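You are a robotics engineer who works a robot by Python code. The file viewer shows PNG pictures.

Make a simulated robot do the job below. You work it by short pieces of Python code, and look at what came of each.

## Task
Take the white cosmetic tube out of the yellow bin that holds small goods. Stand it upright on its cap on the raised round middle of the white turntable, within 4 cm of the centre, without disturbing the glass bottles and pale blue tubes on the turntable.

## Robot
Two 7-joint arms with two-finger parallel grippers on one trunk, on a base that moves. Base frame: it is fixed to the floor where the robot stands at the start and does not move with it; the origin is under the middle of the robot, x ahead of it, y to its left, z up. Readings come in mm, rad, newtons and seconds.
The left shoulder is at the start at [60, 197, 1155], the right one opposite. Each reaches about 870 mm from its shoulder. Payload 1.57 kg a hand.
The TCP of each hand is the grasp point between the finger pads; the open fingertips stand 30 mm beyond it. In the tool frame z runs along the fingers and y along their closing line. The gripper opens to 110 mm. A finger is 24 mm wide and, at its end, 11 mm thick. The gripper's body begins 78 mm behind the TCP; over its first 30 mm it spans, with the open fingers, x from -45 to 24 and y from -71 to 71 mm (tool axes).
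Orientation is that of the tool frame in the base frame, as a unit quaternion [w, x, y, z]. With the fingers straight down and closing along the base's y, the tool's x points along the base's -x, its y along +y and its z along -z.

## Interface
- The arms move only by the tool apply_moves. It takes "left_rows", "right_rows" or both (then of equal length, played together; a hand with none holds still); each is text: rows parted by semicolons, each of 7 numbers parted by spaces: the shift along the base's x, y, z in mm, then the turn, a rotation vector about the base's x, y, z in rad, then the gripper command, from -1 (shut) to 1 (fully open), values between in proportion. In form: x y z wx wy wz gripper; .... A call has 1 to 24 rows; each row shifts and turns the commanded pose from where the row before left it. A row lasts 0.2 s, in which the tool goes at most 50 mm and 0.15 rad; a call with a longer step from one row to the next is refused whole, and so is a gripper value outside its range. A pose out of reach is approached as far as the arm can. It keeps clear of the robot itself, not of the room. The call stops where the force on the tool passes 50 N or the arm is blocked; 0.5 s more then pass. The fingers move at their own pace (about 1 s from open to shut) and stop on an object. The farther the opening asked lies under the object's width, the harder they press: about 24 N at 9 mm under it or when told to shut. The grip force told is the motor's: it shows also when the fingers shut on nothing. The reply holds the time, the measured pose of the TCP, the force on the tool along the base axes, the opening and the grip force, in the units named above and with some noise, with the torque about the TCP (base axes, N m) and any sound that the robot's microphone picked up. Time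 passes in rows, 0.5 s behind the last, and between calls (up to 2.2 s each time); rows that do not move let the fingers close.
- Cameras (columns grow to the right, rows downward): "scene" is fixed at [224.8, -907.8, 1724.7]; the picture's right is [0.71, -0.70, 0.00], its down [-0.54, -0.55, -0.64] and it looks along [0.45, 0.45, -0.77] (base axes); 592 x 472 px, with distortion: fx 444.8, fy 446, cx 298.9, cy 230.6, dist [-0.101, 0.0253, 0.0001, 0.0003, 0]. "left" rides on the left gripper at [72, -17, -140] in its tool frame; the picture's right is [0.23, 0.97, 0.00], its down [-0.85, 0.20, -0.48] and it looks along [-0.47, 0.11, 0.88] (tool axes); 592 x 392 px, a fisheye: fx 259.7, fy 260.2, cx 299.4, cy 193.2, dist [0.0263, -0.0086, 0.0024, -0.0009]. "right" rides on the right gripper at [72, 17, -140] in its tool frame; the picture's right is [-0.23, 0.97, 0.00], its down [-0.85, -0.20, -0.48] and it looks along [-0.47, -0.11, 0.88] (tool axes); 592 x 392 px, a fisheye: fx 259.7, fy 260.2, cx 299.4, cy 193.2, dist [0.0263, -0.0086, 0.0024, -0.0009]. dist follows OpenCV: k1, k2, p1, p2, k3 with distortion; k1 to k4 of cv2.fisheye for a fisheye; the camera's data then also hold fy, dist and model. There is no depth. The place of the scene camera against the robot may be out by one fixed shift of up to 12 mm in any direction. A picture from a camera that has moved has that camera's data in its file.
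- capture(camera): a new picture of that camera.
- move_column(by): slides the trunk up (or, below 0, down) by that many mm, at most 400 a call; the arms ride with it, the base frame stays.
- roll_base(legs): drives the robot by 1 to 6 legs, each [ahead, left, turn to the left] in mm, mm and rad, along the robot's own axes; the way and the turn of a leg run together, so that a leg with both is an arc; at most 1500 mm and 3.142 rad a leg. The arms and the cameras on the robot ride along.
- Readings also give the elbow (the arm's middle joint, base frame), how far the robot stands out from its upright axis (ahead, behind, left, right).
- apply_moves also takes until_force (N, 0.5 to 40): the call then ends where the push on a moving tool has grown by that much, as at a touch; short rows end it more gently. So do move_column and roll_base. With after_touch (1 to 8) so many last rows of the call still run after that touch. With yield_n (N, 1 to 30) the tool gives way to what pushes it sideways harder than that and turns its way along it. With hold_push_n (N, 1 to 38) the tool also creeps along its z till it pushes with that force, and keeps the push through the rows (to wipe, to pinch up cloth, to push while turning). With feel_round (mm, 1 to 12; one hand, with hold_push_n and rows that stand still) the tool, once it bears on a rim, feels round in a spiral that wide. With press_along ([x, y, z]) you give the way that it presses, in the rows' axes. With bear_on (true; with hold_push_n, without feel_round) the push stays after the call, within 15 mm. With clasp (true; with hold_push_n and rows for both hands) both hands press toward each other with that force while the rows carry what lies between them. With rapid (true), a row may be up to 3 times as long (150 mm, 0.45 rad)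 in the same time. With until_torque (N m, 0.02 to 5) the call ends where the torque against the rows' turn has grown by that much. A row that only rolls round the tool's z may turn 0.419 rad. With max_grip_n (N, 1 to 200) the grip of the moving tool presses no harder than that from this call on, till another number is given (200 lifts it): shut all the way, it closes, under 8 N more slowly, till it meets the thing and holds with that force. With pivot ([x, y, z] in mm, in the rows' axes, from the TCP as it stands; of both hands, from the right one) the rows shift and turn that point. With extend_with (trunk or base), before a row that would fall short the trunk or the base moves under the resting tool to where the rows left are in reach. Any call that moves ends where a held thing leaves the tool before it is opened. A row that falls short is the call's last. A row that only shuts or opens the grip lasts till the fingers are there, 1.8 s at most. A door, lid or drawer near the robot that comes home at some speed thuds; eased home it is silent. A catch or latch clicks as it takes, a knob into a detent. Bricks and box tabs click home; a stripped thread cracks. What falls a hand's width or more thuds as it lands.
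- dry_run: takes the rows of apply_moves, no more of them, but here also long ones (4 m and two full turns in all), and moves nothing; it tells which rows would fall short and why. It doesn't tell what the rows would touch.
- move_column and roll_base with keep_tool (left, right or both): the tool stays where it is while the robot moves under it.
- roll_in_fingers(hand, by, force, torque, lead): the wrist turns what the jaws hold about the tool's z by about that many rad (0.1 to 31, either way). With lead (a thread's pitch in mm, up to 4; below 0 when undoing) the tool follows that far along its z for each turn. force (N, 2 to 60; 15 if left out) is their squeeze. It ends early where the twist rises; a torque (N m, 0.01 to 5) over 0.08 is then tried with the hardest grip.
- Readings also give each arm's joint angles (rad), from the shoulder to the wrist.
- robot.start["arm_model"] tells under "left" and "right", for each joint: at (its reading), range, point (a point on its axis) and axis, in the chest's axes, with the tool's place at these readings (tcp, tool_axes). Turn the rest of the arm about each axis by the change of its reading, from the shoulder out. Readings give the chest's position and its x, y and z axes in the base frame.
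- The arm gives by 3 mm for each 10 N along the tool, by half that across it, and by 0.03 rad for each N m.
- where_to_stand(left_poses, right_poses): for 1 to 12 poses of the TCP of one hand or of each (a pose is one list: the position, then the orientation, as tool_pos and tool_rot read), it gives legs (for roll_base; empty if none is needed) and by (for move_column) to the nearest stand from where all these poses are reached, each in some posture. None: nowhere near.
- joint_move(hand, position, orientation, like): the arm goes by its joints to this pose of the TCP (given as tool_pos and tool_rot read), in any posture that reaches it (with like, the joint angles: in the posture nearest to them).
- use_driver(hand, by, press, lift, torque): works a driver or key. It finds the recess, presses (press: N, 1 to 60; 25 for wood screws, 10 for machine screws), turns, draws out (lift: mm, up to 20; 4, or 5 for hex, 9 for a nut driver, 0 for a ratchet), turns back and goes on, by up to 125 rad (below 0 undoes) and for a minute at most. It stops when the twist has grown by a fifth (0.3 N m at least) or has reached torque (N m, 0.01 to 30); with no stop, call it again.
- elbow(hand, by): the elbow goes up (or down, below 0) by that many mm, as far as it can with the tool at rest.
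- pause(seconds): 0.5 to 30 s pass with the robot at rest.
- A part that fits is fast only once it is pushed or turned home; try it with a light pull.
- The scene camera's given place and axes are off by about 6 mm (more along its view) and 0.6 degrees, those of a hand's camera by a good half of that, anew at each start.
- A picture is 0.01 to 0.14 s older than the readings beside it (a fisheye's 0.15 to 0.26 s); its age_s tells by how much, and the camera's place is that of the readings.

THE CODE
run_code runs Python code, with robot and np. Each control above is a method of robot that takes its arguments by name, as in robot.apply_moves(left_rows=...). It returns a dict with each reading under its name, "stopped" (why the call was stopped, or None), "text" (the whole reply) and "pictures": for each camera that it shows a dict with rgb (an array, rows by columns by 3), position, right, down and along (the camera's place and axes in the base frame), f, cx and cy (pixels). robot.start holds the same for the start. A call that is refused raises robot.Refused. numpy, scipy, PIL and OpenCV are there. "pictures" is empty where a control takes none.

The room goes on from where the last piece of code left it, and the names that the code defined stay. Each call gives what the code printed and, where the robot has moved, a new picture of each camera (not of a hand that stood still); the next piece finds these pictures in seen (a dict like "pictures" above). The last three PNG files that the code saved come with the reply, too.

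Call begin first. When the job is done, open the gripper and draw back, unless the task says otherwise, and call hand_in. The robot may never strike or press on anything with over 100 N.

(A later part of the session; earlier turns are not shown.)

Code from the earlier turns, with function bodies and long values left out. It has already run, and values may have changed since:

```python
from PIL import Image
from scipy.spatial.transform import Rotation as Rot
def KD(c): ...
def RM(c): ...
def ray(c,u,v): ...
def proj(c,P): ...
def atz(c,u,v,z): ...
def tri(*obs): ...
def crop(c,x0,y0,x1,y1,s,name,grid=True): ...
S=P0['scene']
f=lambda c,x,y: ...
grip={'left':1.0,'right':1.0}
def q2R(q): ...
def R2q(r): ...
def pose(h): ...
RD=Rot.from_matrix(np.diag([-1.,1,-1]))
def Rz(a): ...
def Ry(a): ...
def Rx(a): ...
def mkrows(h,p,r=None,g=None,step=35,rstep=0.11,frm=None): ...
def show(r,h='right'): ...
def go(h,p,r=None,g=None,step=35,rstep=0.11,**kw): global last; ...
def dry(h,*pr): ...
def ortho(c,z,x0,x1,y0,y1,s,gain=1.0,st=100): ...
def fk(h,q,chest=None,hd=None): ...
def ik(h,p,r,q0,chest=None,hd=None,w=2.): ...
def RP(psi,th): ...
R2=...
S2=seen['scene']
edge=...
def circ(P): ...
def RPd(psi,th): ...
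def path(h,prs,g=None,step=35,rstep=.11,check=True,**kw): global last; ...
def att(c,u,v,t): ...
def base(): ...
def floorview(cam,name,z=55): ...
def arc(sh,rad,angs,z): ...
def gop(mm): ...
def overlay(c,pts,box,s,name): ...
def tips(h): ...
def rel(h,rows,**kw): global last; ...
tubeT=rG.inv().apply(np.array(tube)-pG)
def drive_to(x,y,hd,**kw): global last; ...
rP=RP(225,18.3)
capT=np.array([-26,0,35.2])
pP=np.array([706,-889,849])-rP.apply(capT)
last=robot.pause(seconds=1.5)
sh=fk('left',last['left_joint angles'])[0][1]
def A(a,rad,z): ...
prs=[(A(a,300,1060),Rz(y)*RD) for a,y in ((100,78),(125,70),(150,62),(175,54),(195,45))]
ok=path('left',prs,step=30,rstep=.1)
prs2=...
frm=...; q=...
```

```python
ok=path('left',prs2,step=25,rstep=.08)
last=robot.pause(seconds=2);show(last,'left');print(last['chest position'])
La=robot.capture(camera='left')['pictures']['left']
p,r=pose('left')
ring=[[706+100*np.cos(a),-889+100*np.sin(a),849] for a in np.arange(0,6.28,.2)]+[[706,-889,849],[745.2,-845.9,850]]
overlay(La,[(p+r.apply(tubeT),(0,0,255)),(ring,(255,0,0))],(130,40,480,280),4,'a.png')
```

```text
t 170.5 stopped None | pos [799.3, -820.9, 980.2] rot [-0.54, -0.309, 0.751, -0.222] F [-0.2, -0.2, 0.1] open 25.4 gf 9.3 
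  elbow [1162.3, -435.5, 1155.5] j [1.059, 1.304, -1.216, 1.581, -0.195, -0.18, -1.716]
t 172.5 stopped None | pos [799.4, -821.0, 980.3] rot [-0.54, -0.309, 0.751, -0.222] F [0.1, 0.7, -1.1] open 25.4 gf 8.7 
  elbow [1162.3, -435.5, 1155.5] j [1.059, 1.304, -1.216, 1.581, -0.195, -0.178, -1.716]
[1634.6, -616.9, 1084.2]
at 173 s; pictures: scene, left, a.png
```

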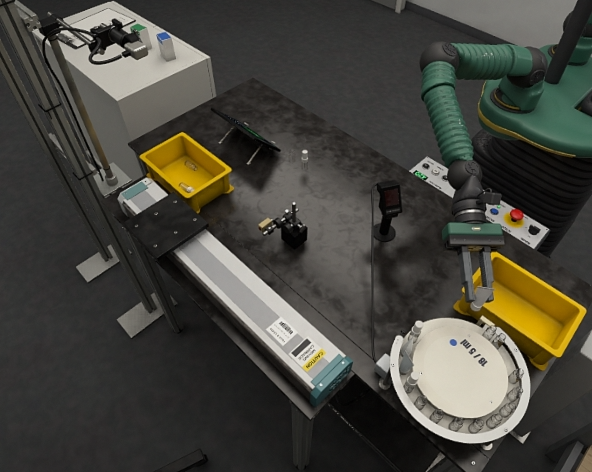

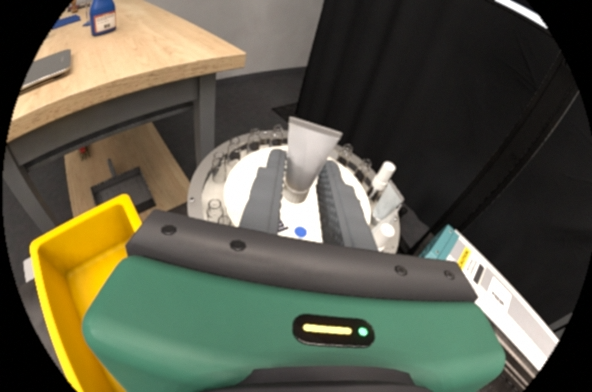

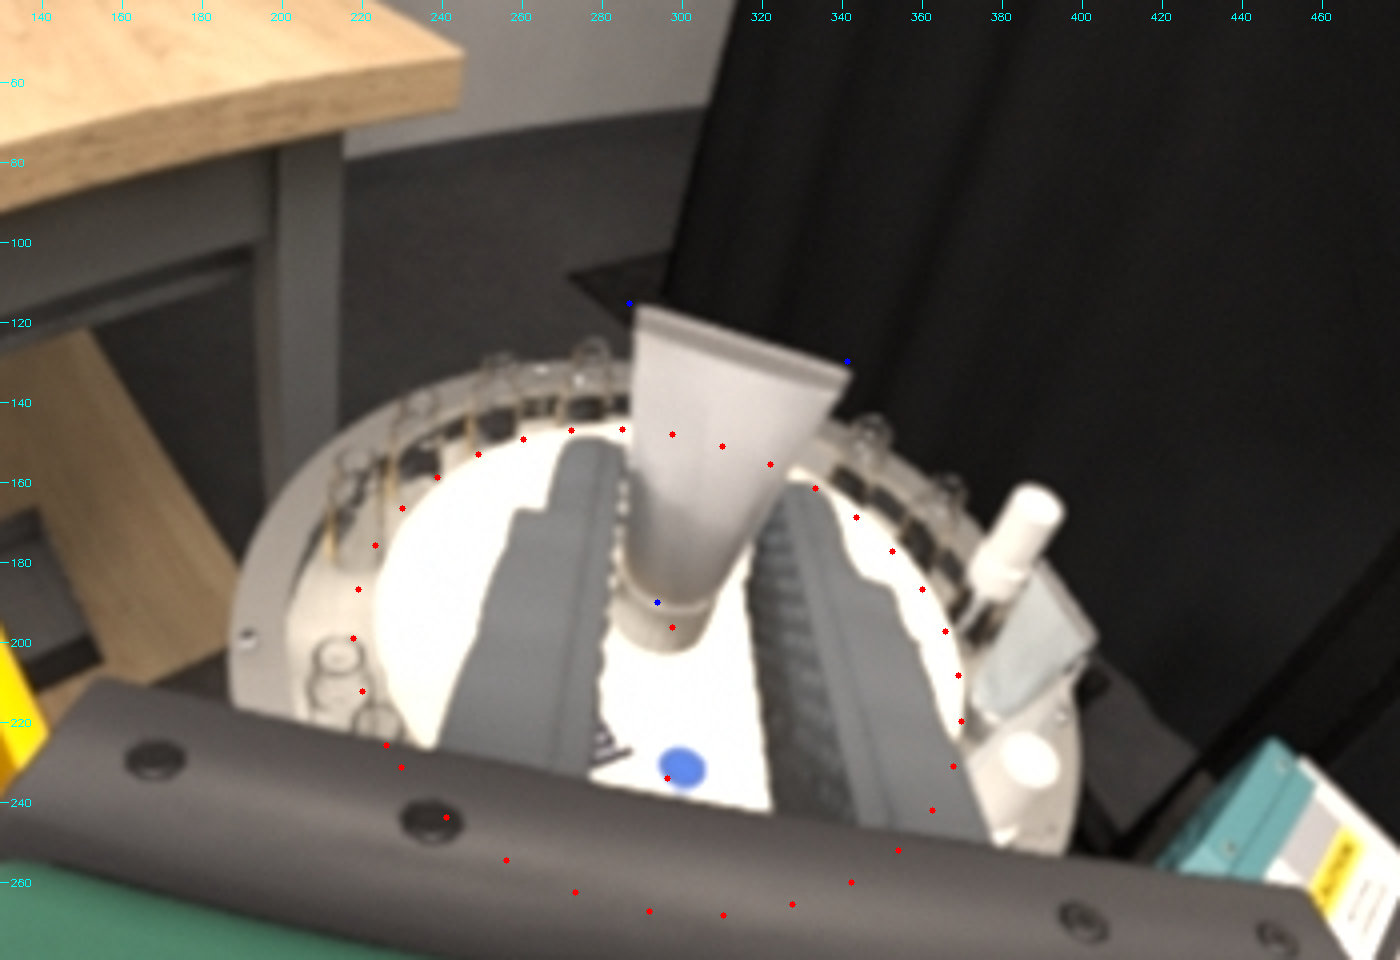

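```python
ok=path('left',[(pP+[-3,1,85],rP),(pP+[-3,1,55],rP)],step=15,rstep=.08)
last=robot.pause(seconds=1);show(last,'left')
Lb=robot.capture(camera='left')['pictures']['left']
Sb=robot.capture(camera='scene')['pictures']['scene']
p,r=pose('left')
overlay(Lb,[(p+r.apply(tubeT),(0,0,255)),(ring,(255,0,0))],(130,80,480,300),4,'a.png')
crop(Sb,380,240,560,450,5,'b.png')
print(atz(La,300,231.2,849), circ([atz(La,u,v,849) for u,v in [(223,192),(226,174),(236,160),(252,150),(270,145.5),(345,168),(360,184),(369,203),(369.5,220),(228,212),(236,224)]]))
print(tri((La,300,231.2),(S2,452.8,341.9),(R2,317.8,198.7)))
```

```text
t 175.2 stopped None | pos [720.5, -870.5, 941.2] rot [-0.541, -0.309, 0.749, -0.224] F [0.5, 0.0, 0.5] open 25.4 gf 8.5 
  elbow [1128.7, -532.6, 1102.8] j [1.389, 1.468, -1.126, 1.009, -0.23, 0.037, -1.665]
t 176.2 stopped None | pos [721.3, -869.5, 939.0] rot [-0.543, -0.308, 0.748, -0.225] F [-0.8, 0.4, 0.5] open 25.4 gf 8.7 
  elbow [1130.3, -528.9, 1100.7] j [1.388, 1.466, -1.127, 1.011, -0.23, 0.037, -1.665]
[ 738.23460657 -847.04635787  849.        ] (array([ 698.3, -894.3]), np.float64(98.1), np.float64(1.2))
(array([ 742.7, -844.9,  853.2]), [1.6, 3.8, 3.5])
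at 176 s; pictures: scene, left, a.png, b.png
```

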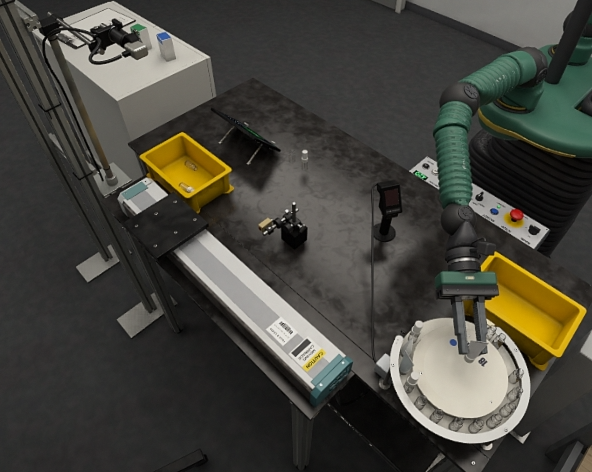

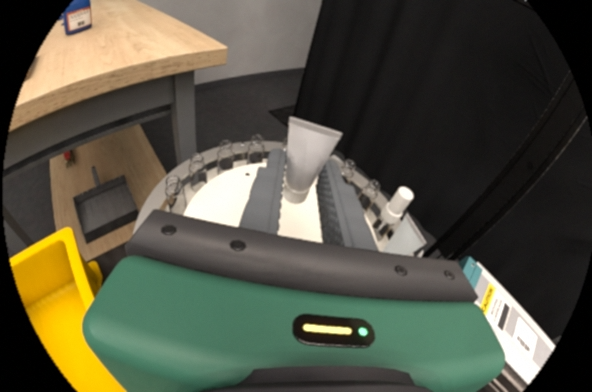

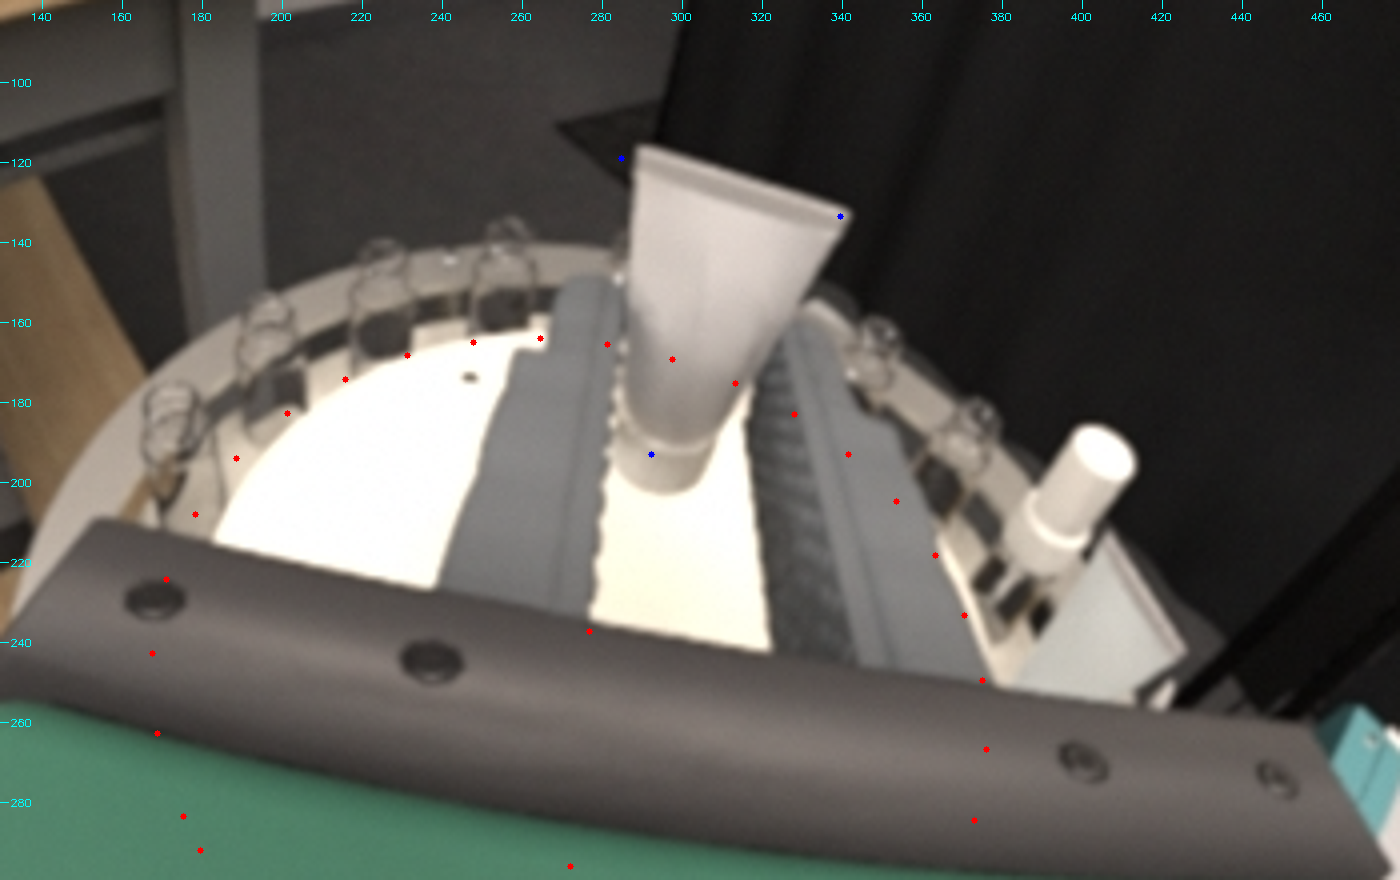

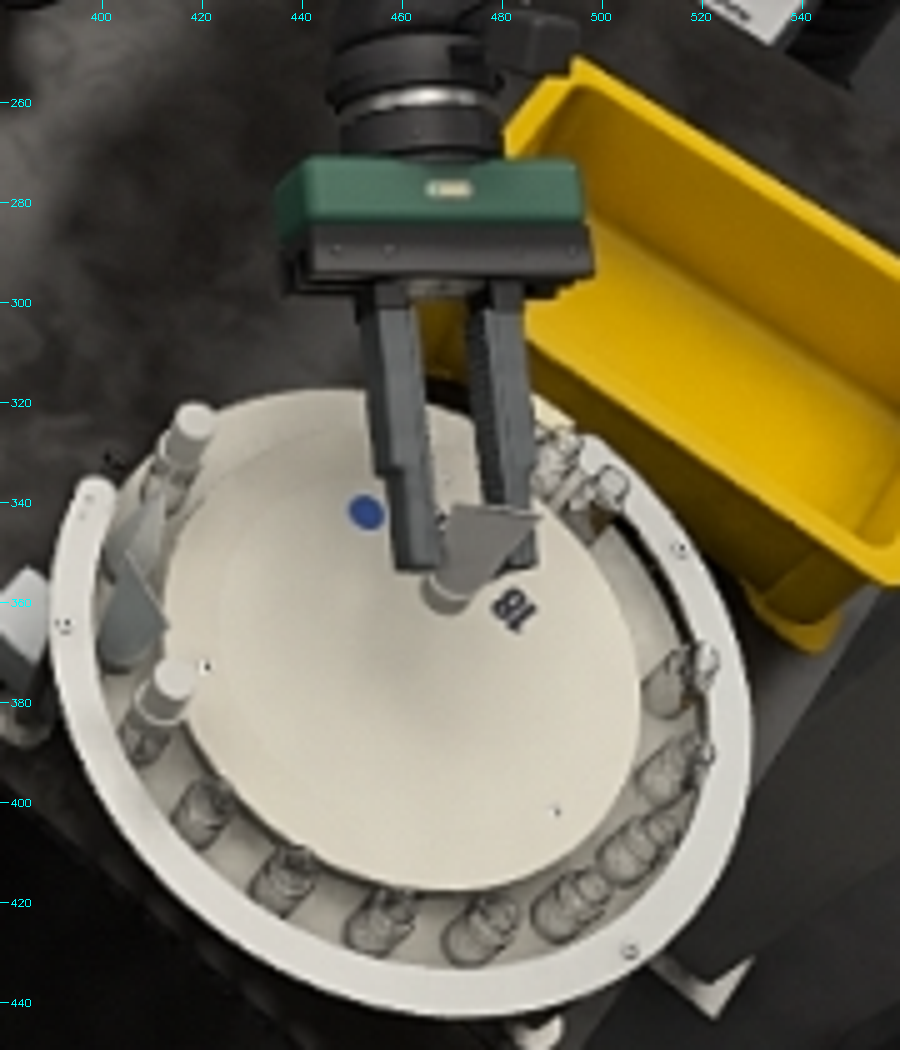

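```python
crop(Sb,452,330,498,372,22,'b.png')
p,r=pose('left')
cc=p+r.apply(capT);top=cc+[0,0,67]
print('cap pred',cc.round(1),proj(Sb,[cc,top]).round(1),proj(Lb,[cc,top]).round(1))
print('crimp pred',proj(Sb,p+r.apply(tubeT[:2])).round(1))
print(circ([atz(Lb,u,v,850) for u,v in [(183.5,214),(197,194),(215,177),(232,167.5),(248,163.5),(265,161.5),(365,213),(374,231),(381,248)]]))
print('hole',tri((Lb,247,173.5),(S2,490.7,401.3),(R2,270,222.3)))
print('vial top',tri((Lb,172,178.5),(S2,520.5,370.5)))
```

```text
cap pred [ 703.3 -887.5  903.4] [[465.3 359.2]
 [476.  344.3]] [[291.2 199.3]
 [312.7 126.6]]
crimp pred [[485.2 344.2]
 [467.1 343.3]]
(array([ 696. , -889.9]), np.float64(97.7), np.float64(1.2))
hole (array([ 689.6, -970. ,  852.8]), [3.2, 3.9, 3.0])
vial top (array([ 770.2, -978.9,  881.8]), [4.5, 4.5])
at 176 s; pictures: b.png
```

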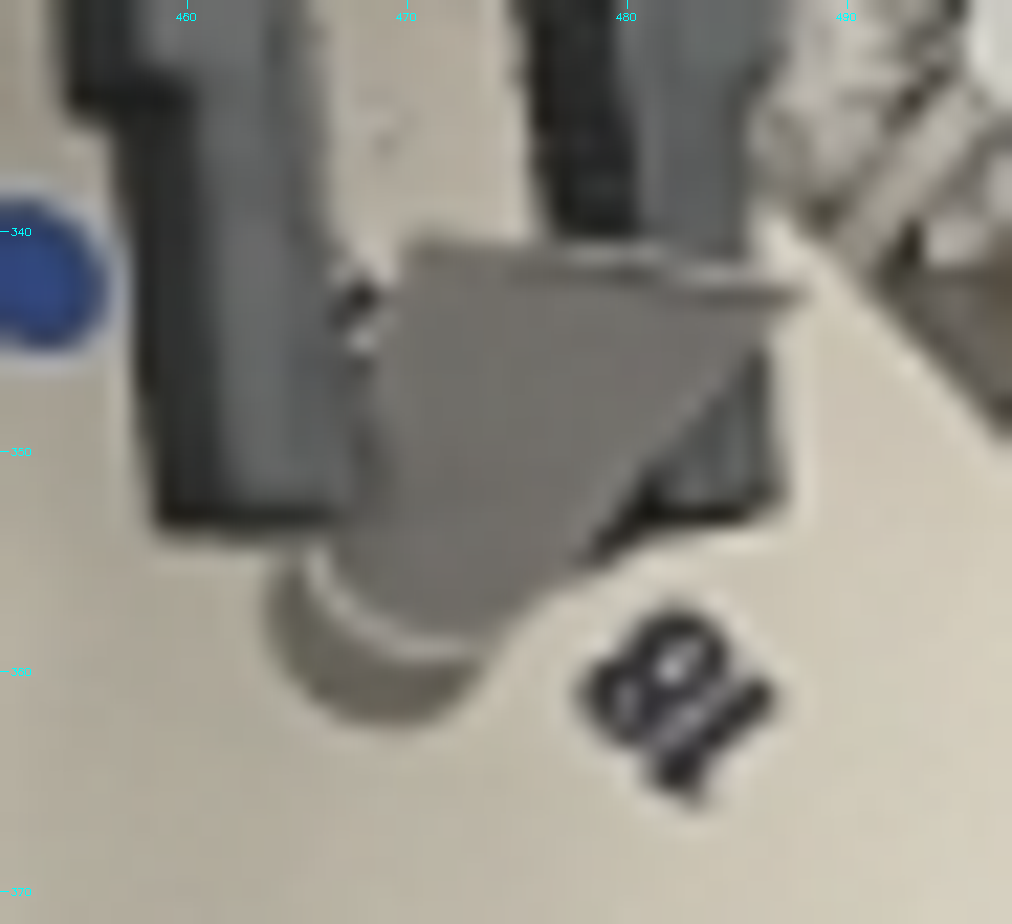

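```python
rel('left',[[-1,-0.7,-7]]*3+[[0,0,-5]]*4,until_force=2.5)
Lc=robot.capture(camera='left')['pictures']['left']
Sc=robot.capture(camera='scene')['pictures']['scene']
crop(Sc,380,260,560,450,5,'b.png');crop(Lc,200,90,420,260,5,'a.png')
```

```text
t 178.2 stopped None | pos [718.4, -872.6, 899.0] rot [-0.543, -0.308, 0.748, -0.225] F [0.0, 0.3, -0.3] open 25.4 gf 8.7 
  elbow [1130.2, -539.7, 1066.4] j [1.412, 1.59, -1.19, 0.923, -0.187, 0.054, -1.587]
at 178 s; pictures: scene, left, b.png, a.png
```

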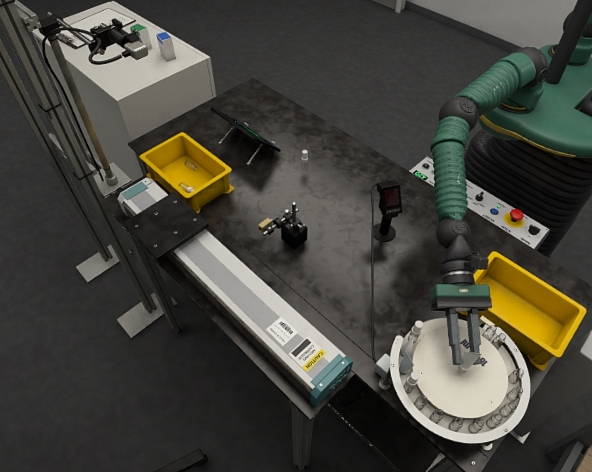

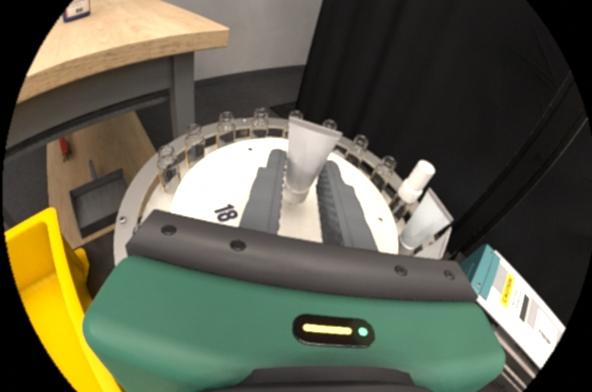

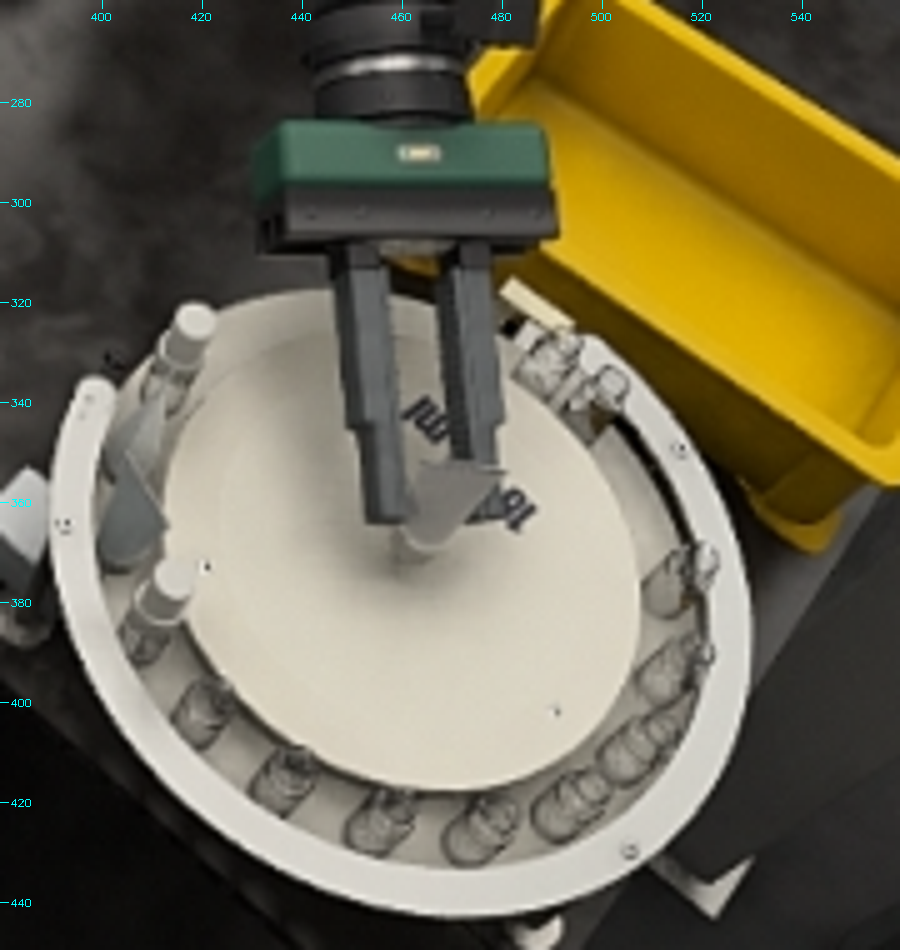

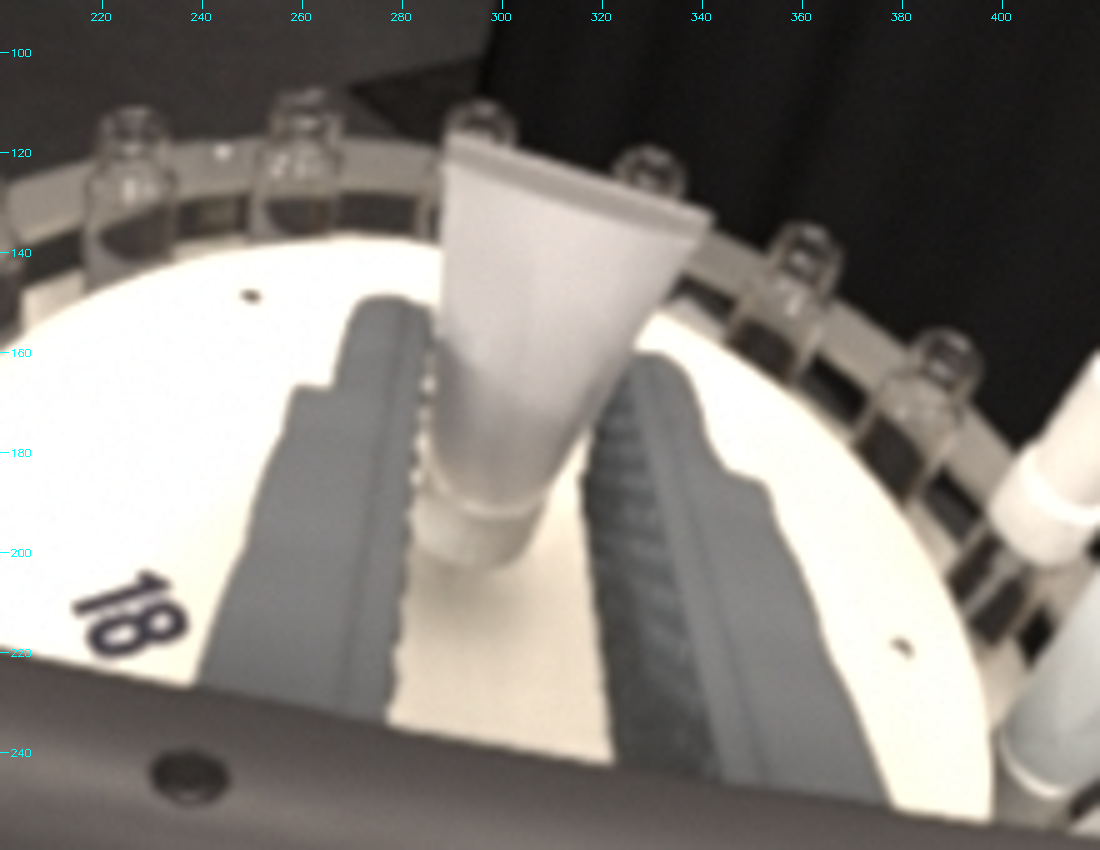

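```python
rel('left',[[0,0,-1]]*18,until_force=1.8)
last=robot.pause(seconds=0.8);show(last,'left')
Ld=robot.capture(camera='left')['pictures']['left']
Sd=robot.capture(camera='scene')['pictures']['scene']
crop(Sd,380,260,560,450,5,'b.png');crop(Ld,200,90,420,260,5,'a.png')
```

```text
t 181.9 stopped stopped in row 16 (left hand): the force on the tool changed by as much as was asked; the commanded pose now lies on the row's line, as far along as the tool got | pos [718.0, -872.8, 885.9] rot [-0.543, -0.308, 0.748, -0.225] F [0.5, 0.0, 0.3] open 25.4 gf 9.1 
  elbow [1129.4, -540.5, 1053.8] j [1.415, 1.628, -1.213, 0.902, -0.175, 0.058, -1.559]
t 182.8 stopped None | pos [718.5, -872.4, 885.6] rot [-0.543, -0.308, 0.748, -0.225] F [-0.3, -1.2, 2.2] open 25.4 gf 8.6 
  elbow [1130.7, -541.0, 1056.8] j [1.412, 1.632, -1.218, 0.906, -0.171, 0.056, -1.555]
at 183 s; pictures: scene, left, b.png, a.png
```

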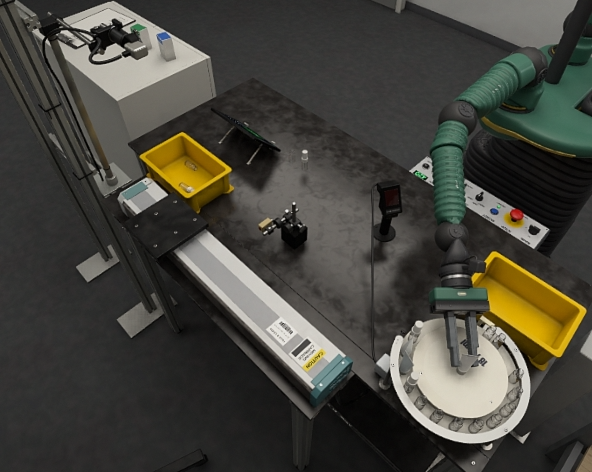

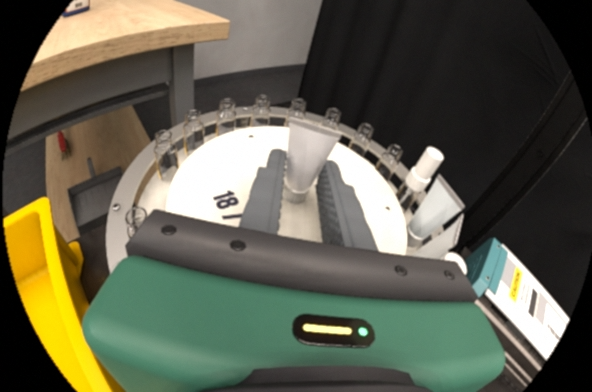

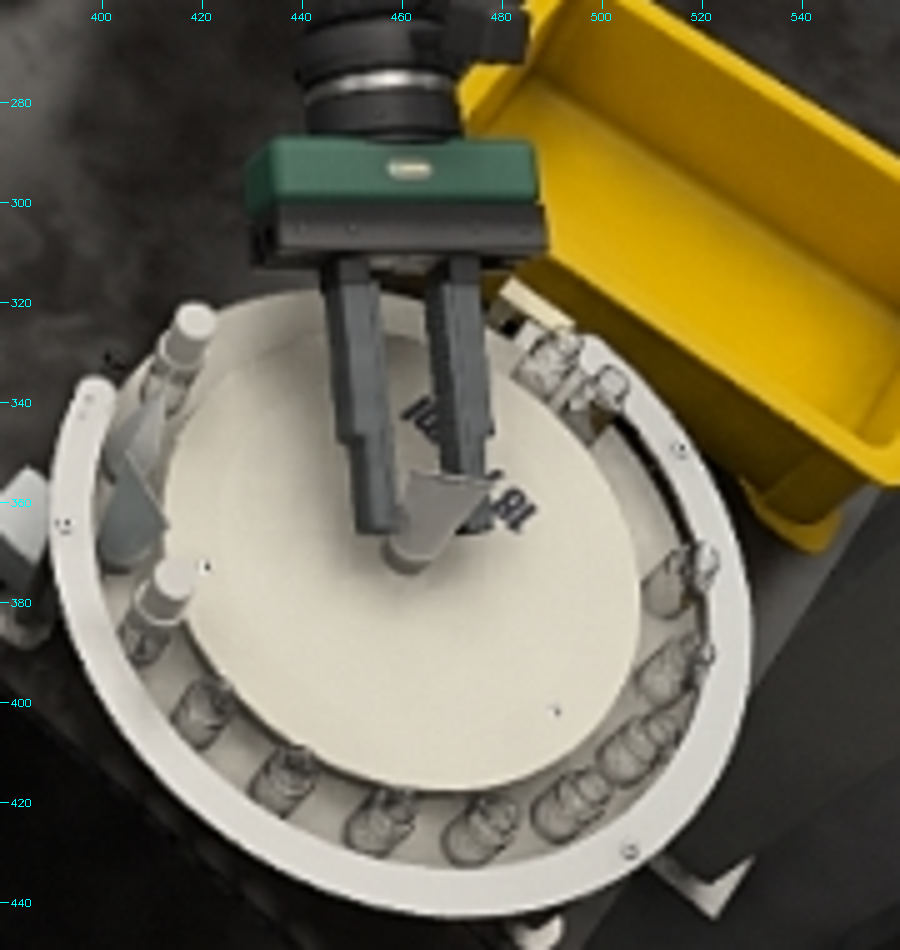

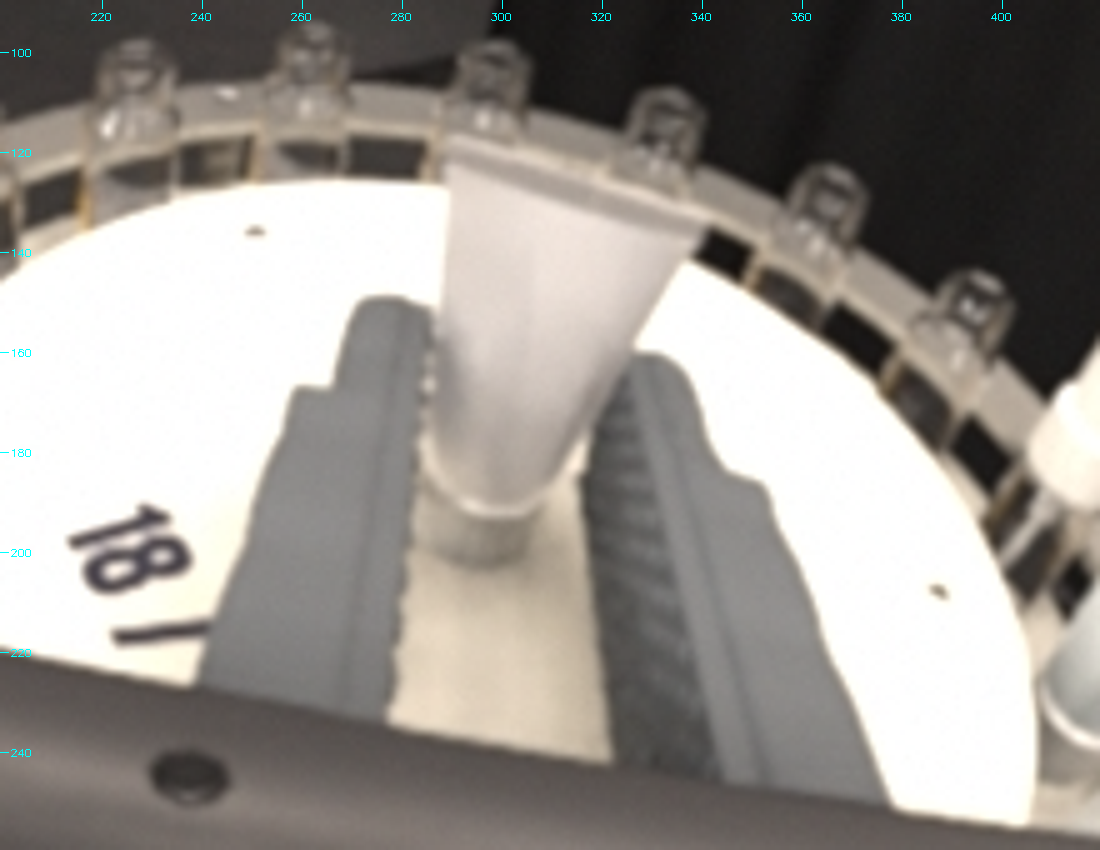

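```python
t=';'.join('0 0 0 0 0 0 %.4f'%gop(w) for w in (27,31,35,40,46,52,56,56))
last=robot.apply_moves(left_rows=t);grip['left']=gop(56);show(last,'left')
last=robot.pause(seconds=1);show(last,'left')
Le=robot.capture(camera='left')['pictures']['left']
Se=robot.capture(camera='scene')['pictures']['scene']
crop(Se,380,260,560,450,5,'b.png');crop(Le,200,90,420,260,5,'a.png')
```

```text
t 184.9 stopped None | pos [718.0, -870.4, 886.6] rot [-0.542, -0.308, 0.749, -0.225] F [0.4, -0.4, 0.0] open 56.3 gf 0.1 
  elbow [1131.1, -541.1, 1056.4] j [1.41, 1.627, -1.211, 0.909, -0.176, 0.056, -1.559]
t 185.9 stopped None | pos [718.1, -870.6, 886.5] rot [-0.542, -0.308, 0.749, -0.225] F [0.6, -0.1, 0.2] open 56.3 gf 0.0 
  elbow [1131.1, -541.1, 1056.4] j [1.41, 1.627, -1.211, 0.909, -0.176, 0.056, -1.559]
at 186 s; pictures: scene, left, b.png, a.png
```

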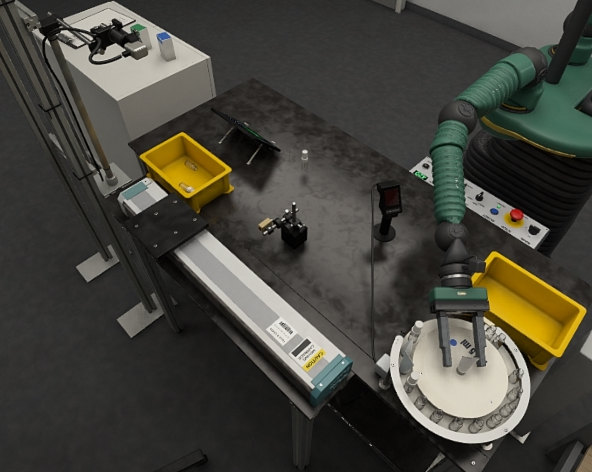

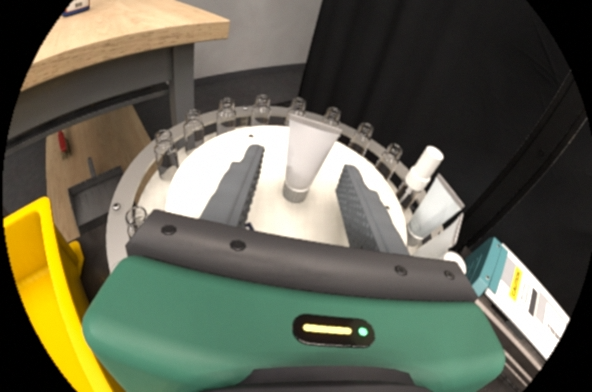

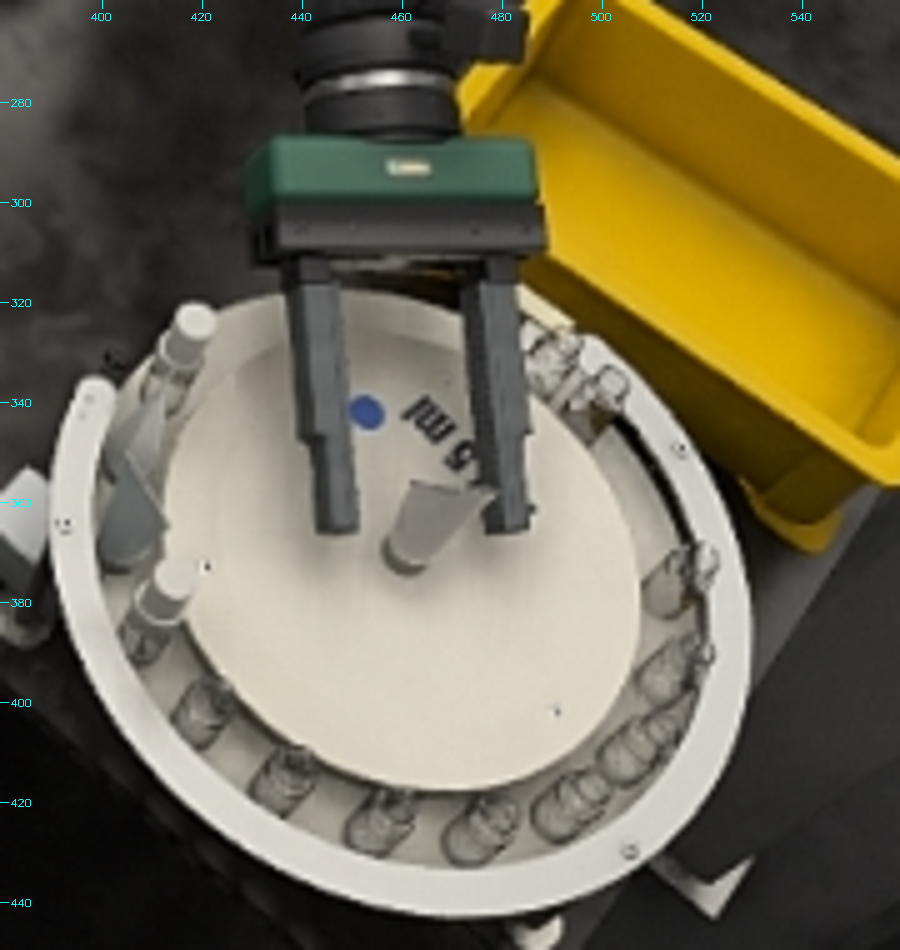

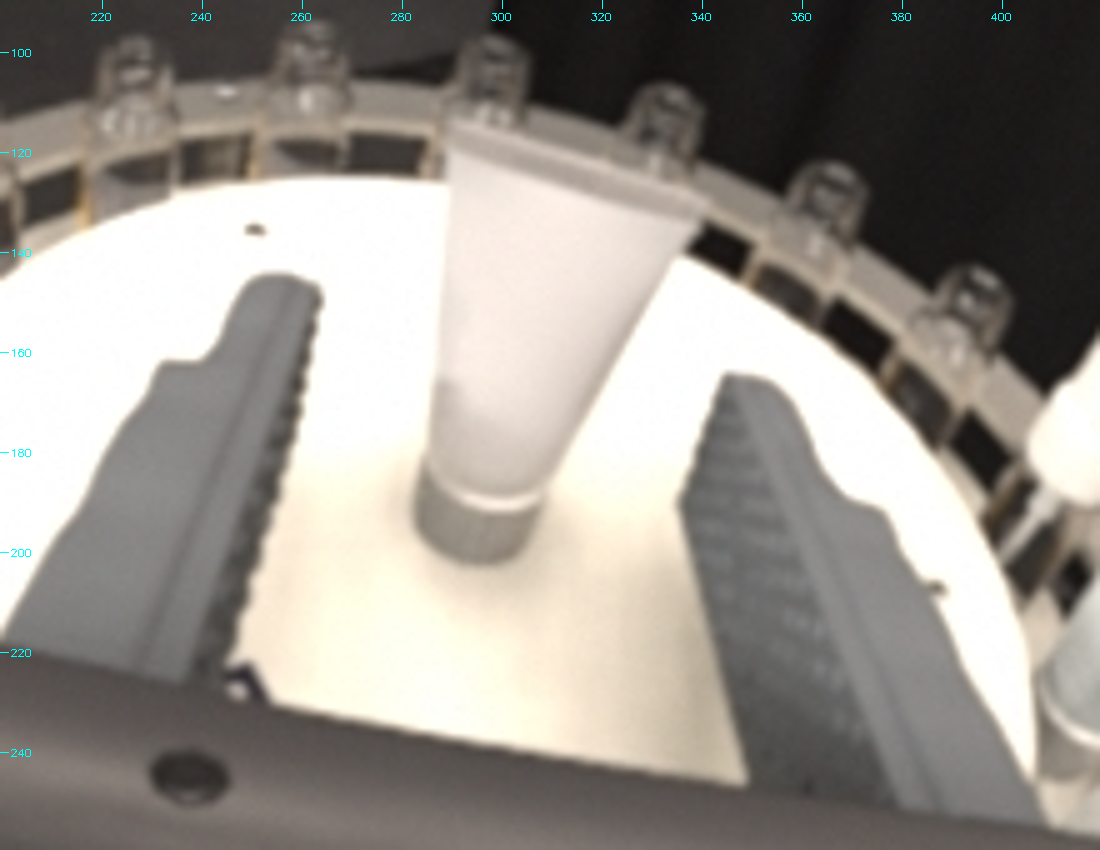

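```python
p,r=pose('left')
ok=path('left',[(p+[32,32,22],r)],step=8)
if ok: ok=path('left',[(p+[75,70,90],r),(p+[130,110,150],r)],step=20)
if ok:
    grip['left']=1.0; rel('left',[[0,0,0]]*3,max_grip_n=200)
last=robot.pause(seconds=3);print(last['text'][-300:])
Sf=robot.capture(camera='scene')['pictures']['scene']
Lf=robot.capture(camera='left')['pictures']['left']
cen=circ([atz(Sf,*e,850) for e in edge])[0]
print('disc centre',cen,'cap',atz(Sf,461,369.8,850).round(1))
def two(box,s,name):
    x0,y0,x1,y1=box
    Image.fromarray(np.hstack([S['rgb'][y0:y1,x0:x1],Sf['rgb'][y0:y1,x0:x1]])).resize((2*(x1-x0)*s,(y1-y0)*s),Image.BICUBIC).save(name)
two((375,300,540,450),5,'a.png');two((20,0,320,230),3,'b.png');crop(Lf,190,90,420,260,5,'c.png')
```

```text
t 187.8 stopped None | pos [750.1, -839.1, 906.9] rot [-0.542, -0.308, 0.749, -0.225] F [0.7, -0.6, 0.3] open 56.3 gf 0.0 
  elbow [1140.0, -476.3, 1073.1] j [1.211, 1.559, -1.234, 1.239, -0.176, -0.066, -1.543]
t 190.4 stopped None | pos [851.0, -761.4, 1035.7] rot [-0.542, -0.308, 0.749, -0.225] F [0.3, -0.5, 0.0] open 56.3 gf 0.1 
  elbow [1213.3, -376.1, 1201.3] j [0.78, 1.162, -1.337, 1.857, -0.344, -0.164, -1.628]
t 191.5 stopped None | pos [849.4, -760.5, 1037.0] rot [-0.541, -0.307, 0.75, -0.226] F [0.5, -0.1, -0.3] open 110.2 gf 0.1 
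  elbow [1213.3, -376.1, 1201.3] j [0.777, 1.162, -1.337, 1.857, -0.346, -0.162, -1.628]
 [1837.2, -572.9, 1398.3]
trunk travel left (down, up): [-580.0, 410.0]
robot x, y, heading: [1636.6, -616.2, 1.568]
stands out: [512.0, 330.0, 856.0, 306.0]
chest position: [1634.9, -616.6, 1084.2]
chest axes: [[0.0053, 1.0, -0.0009], [-1.0, 0.0053, -0.0019], [-0.0019, 0.0009, 1.0]]
stops so far: 1
disc centre [ 709.  -890.2] cap [ 708.3 -892.7  850. ]
at 195 s; pictures: scene, left, a.png, b.png, c.png
```

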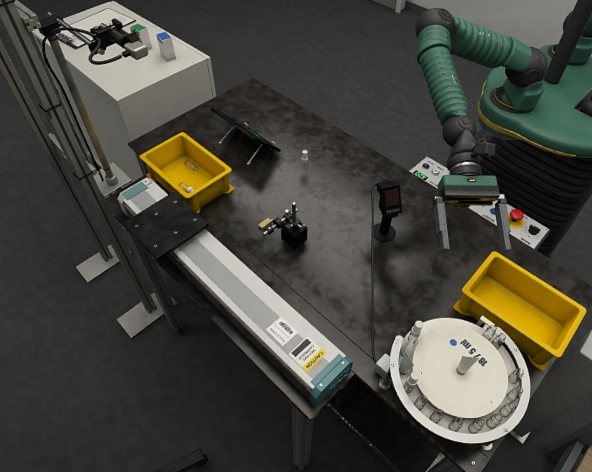

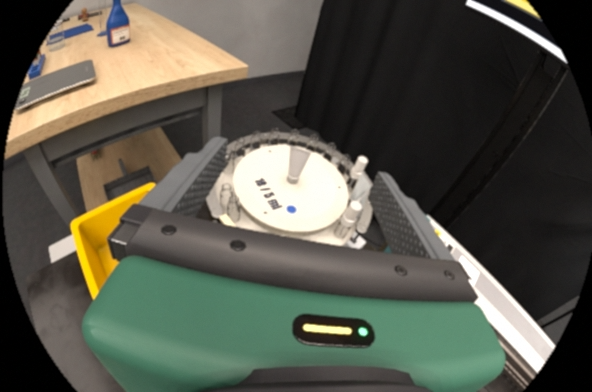

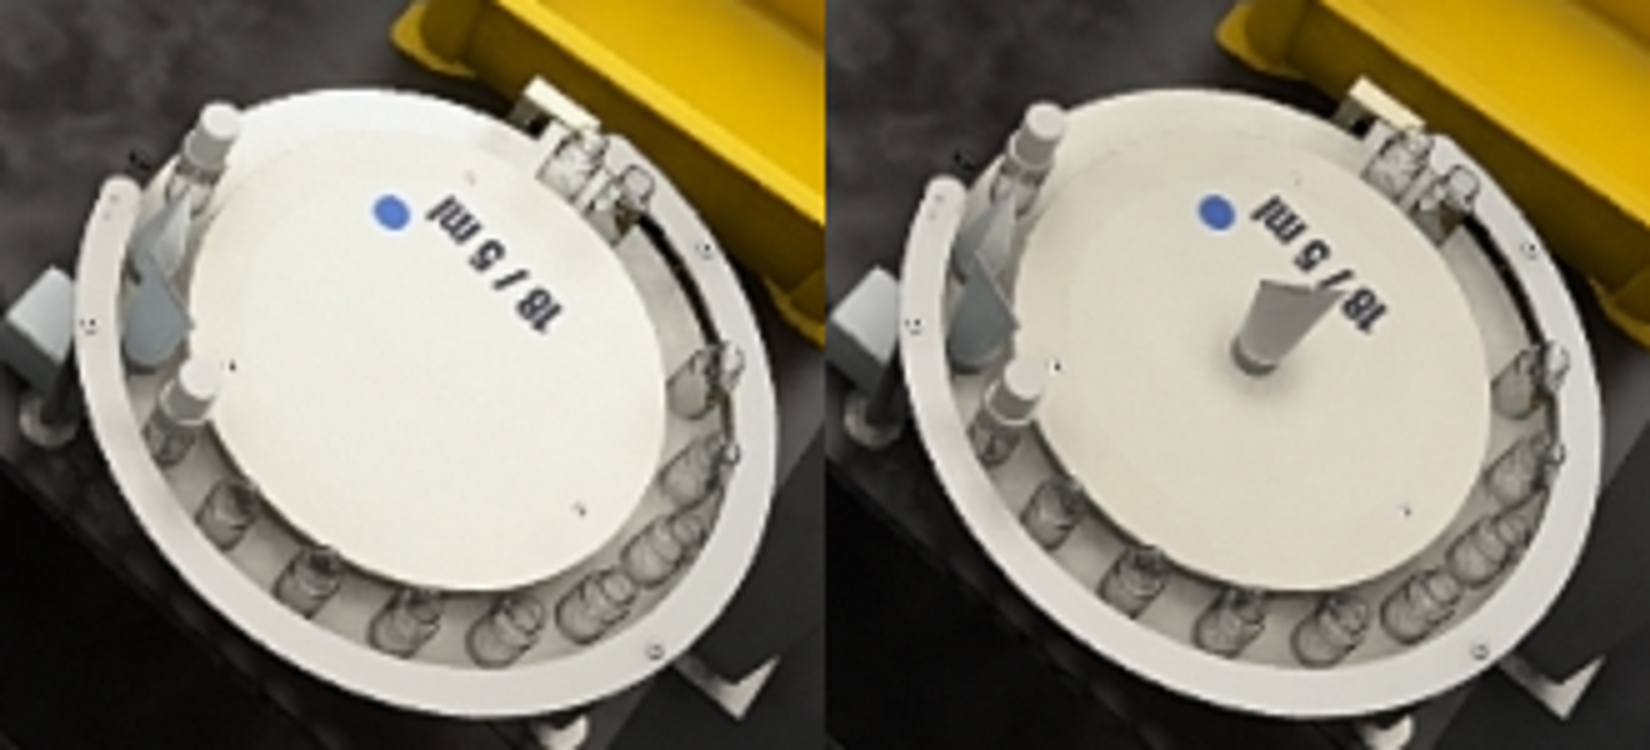

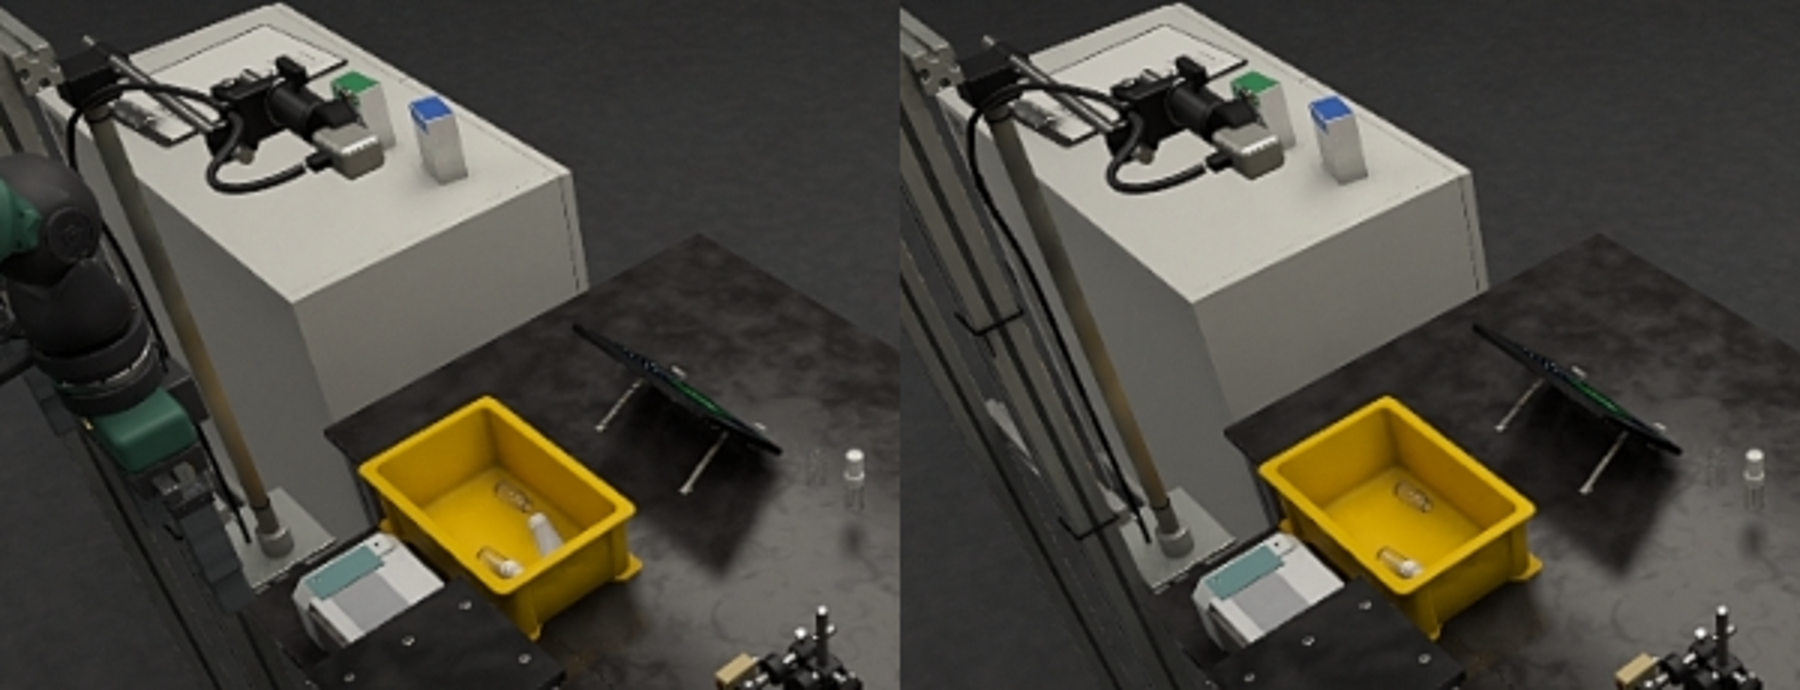

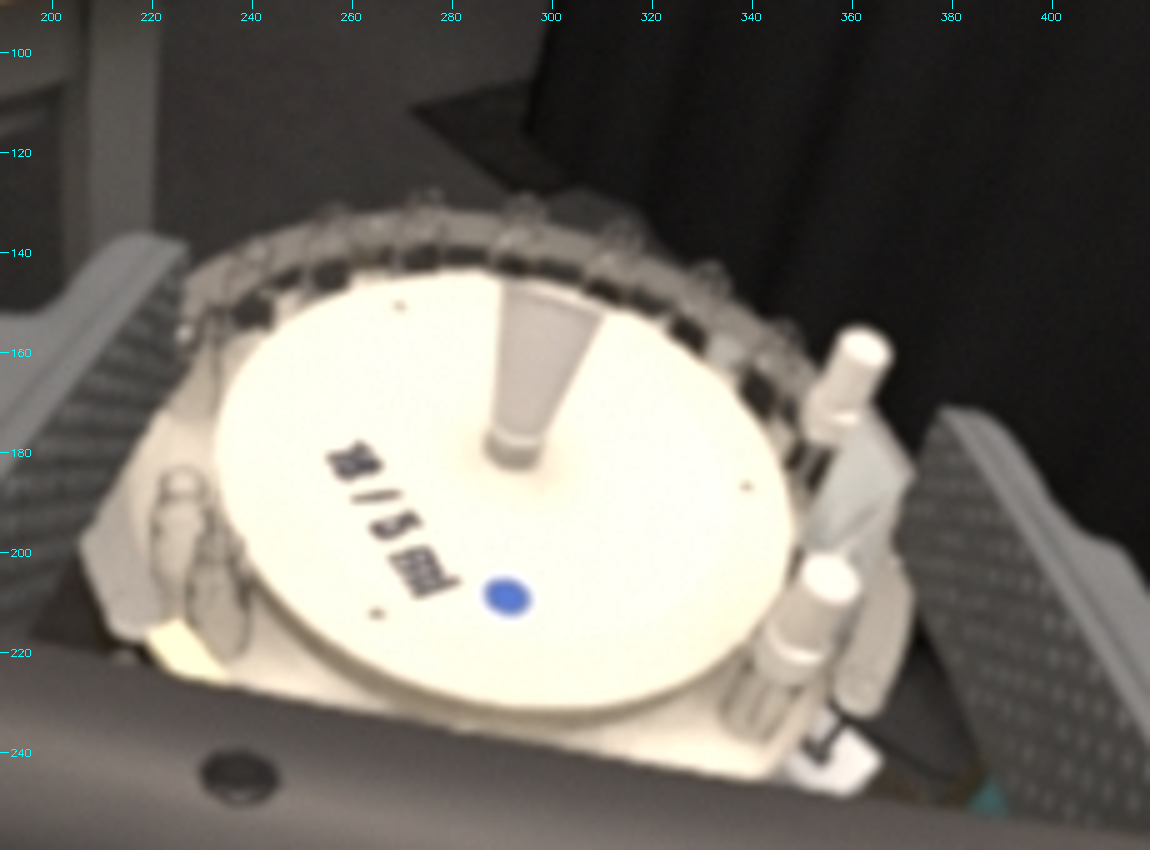

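Request:
hand_in()

```text
Handed in.
```

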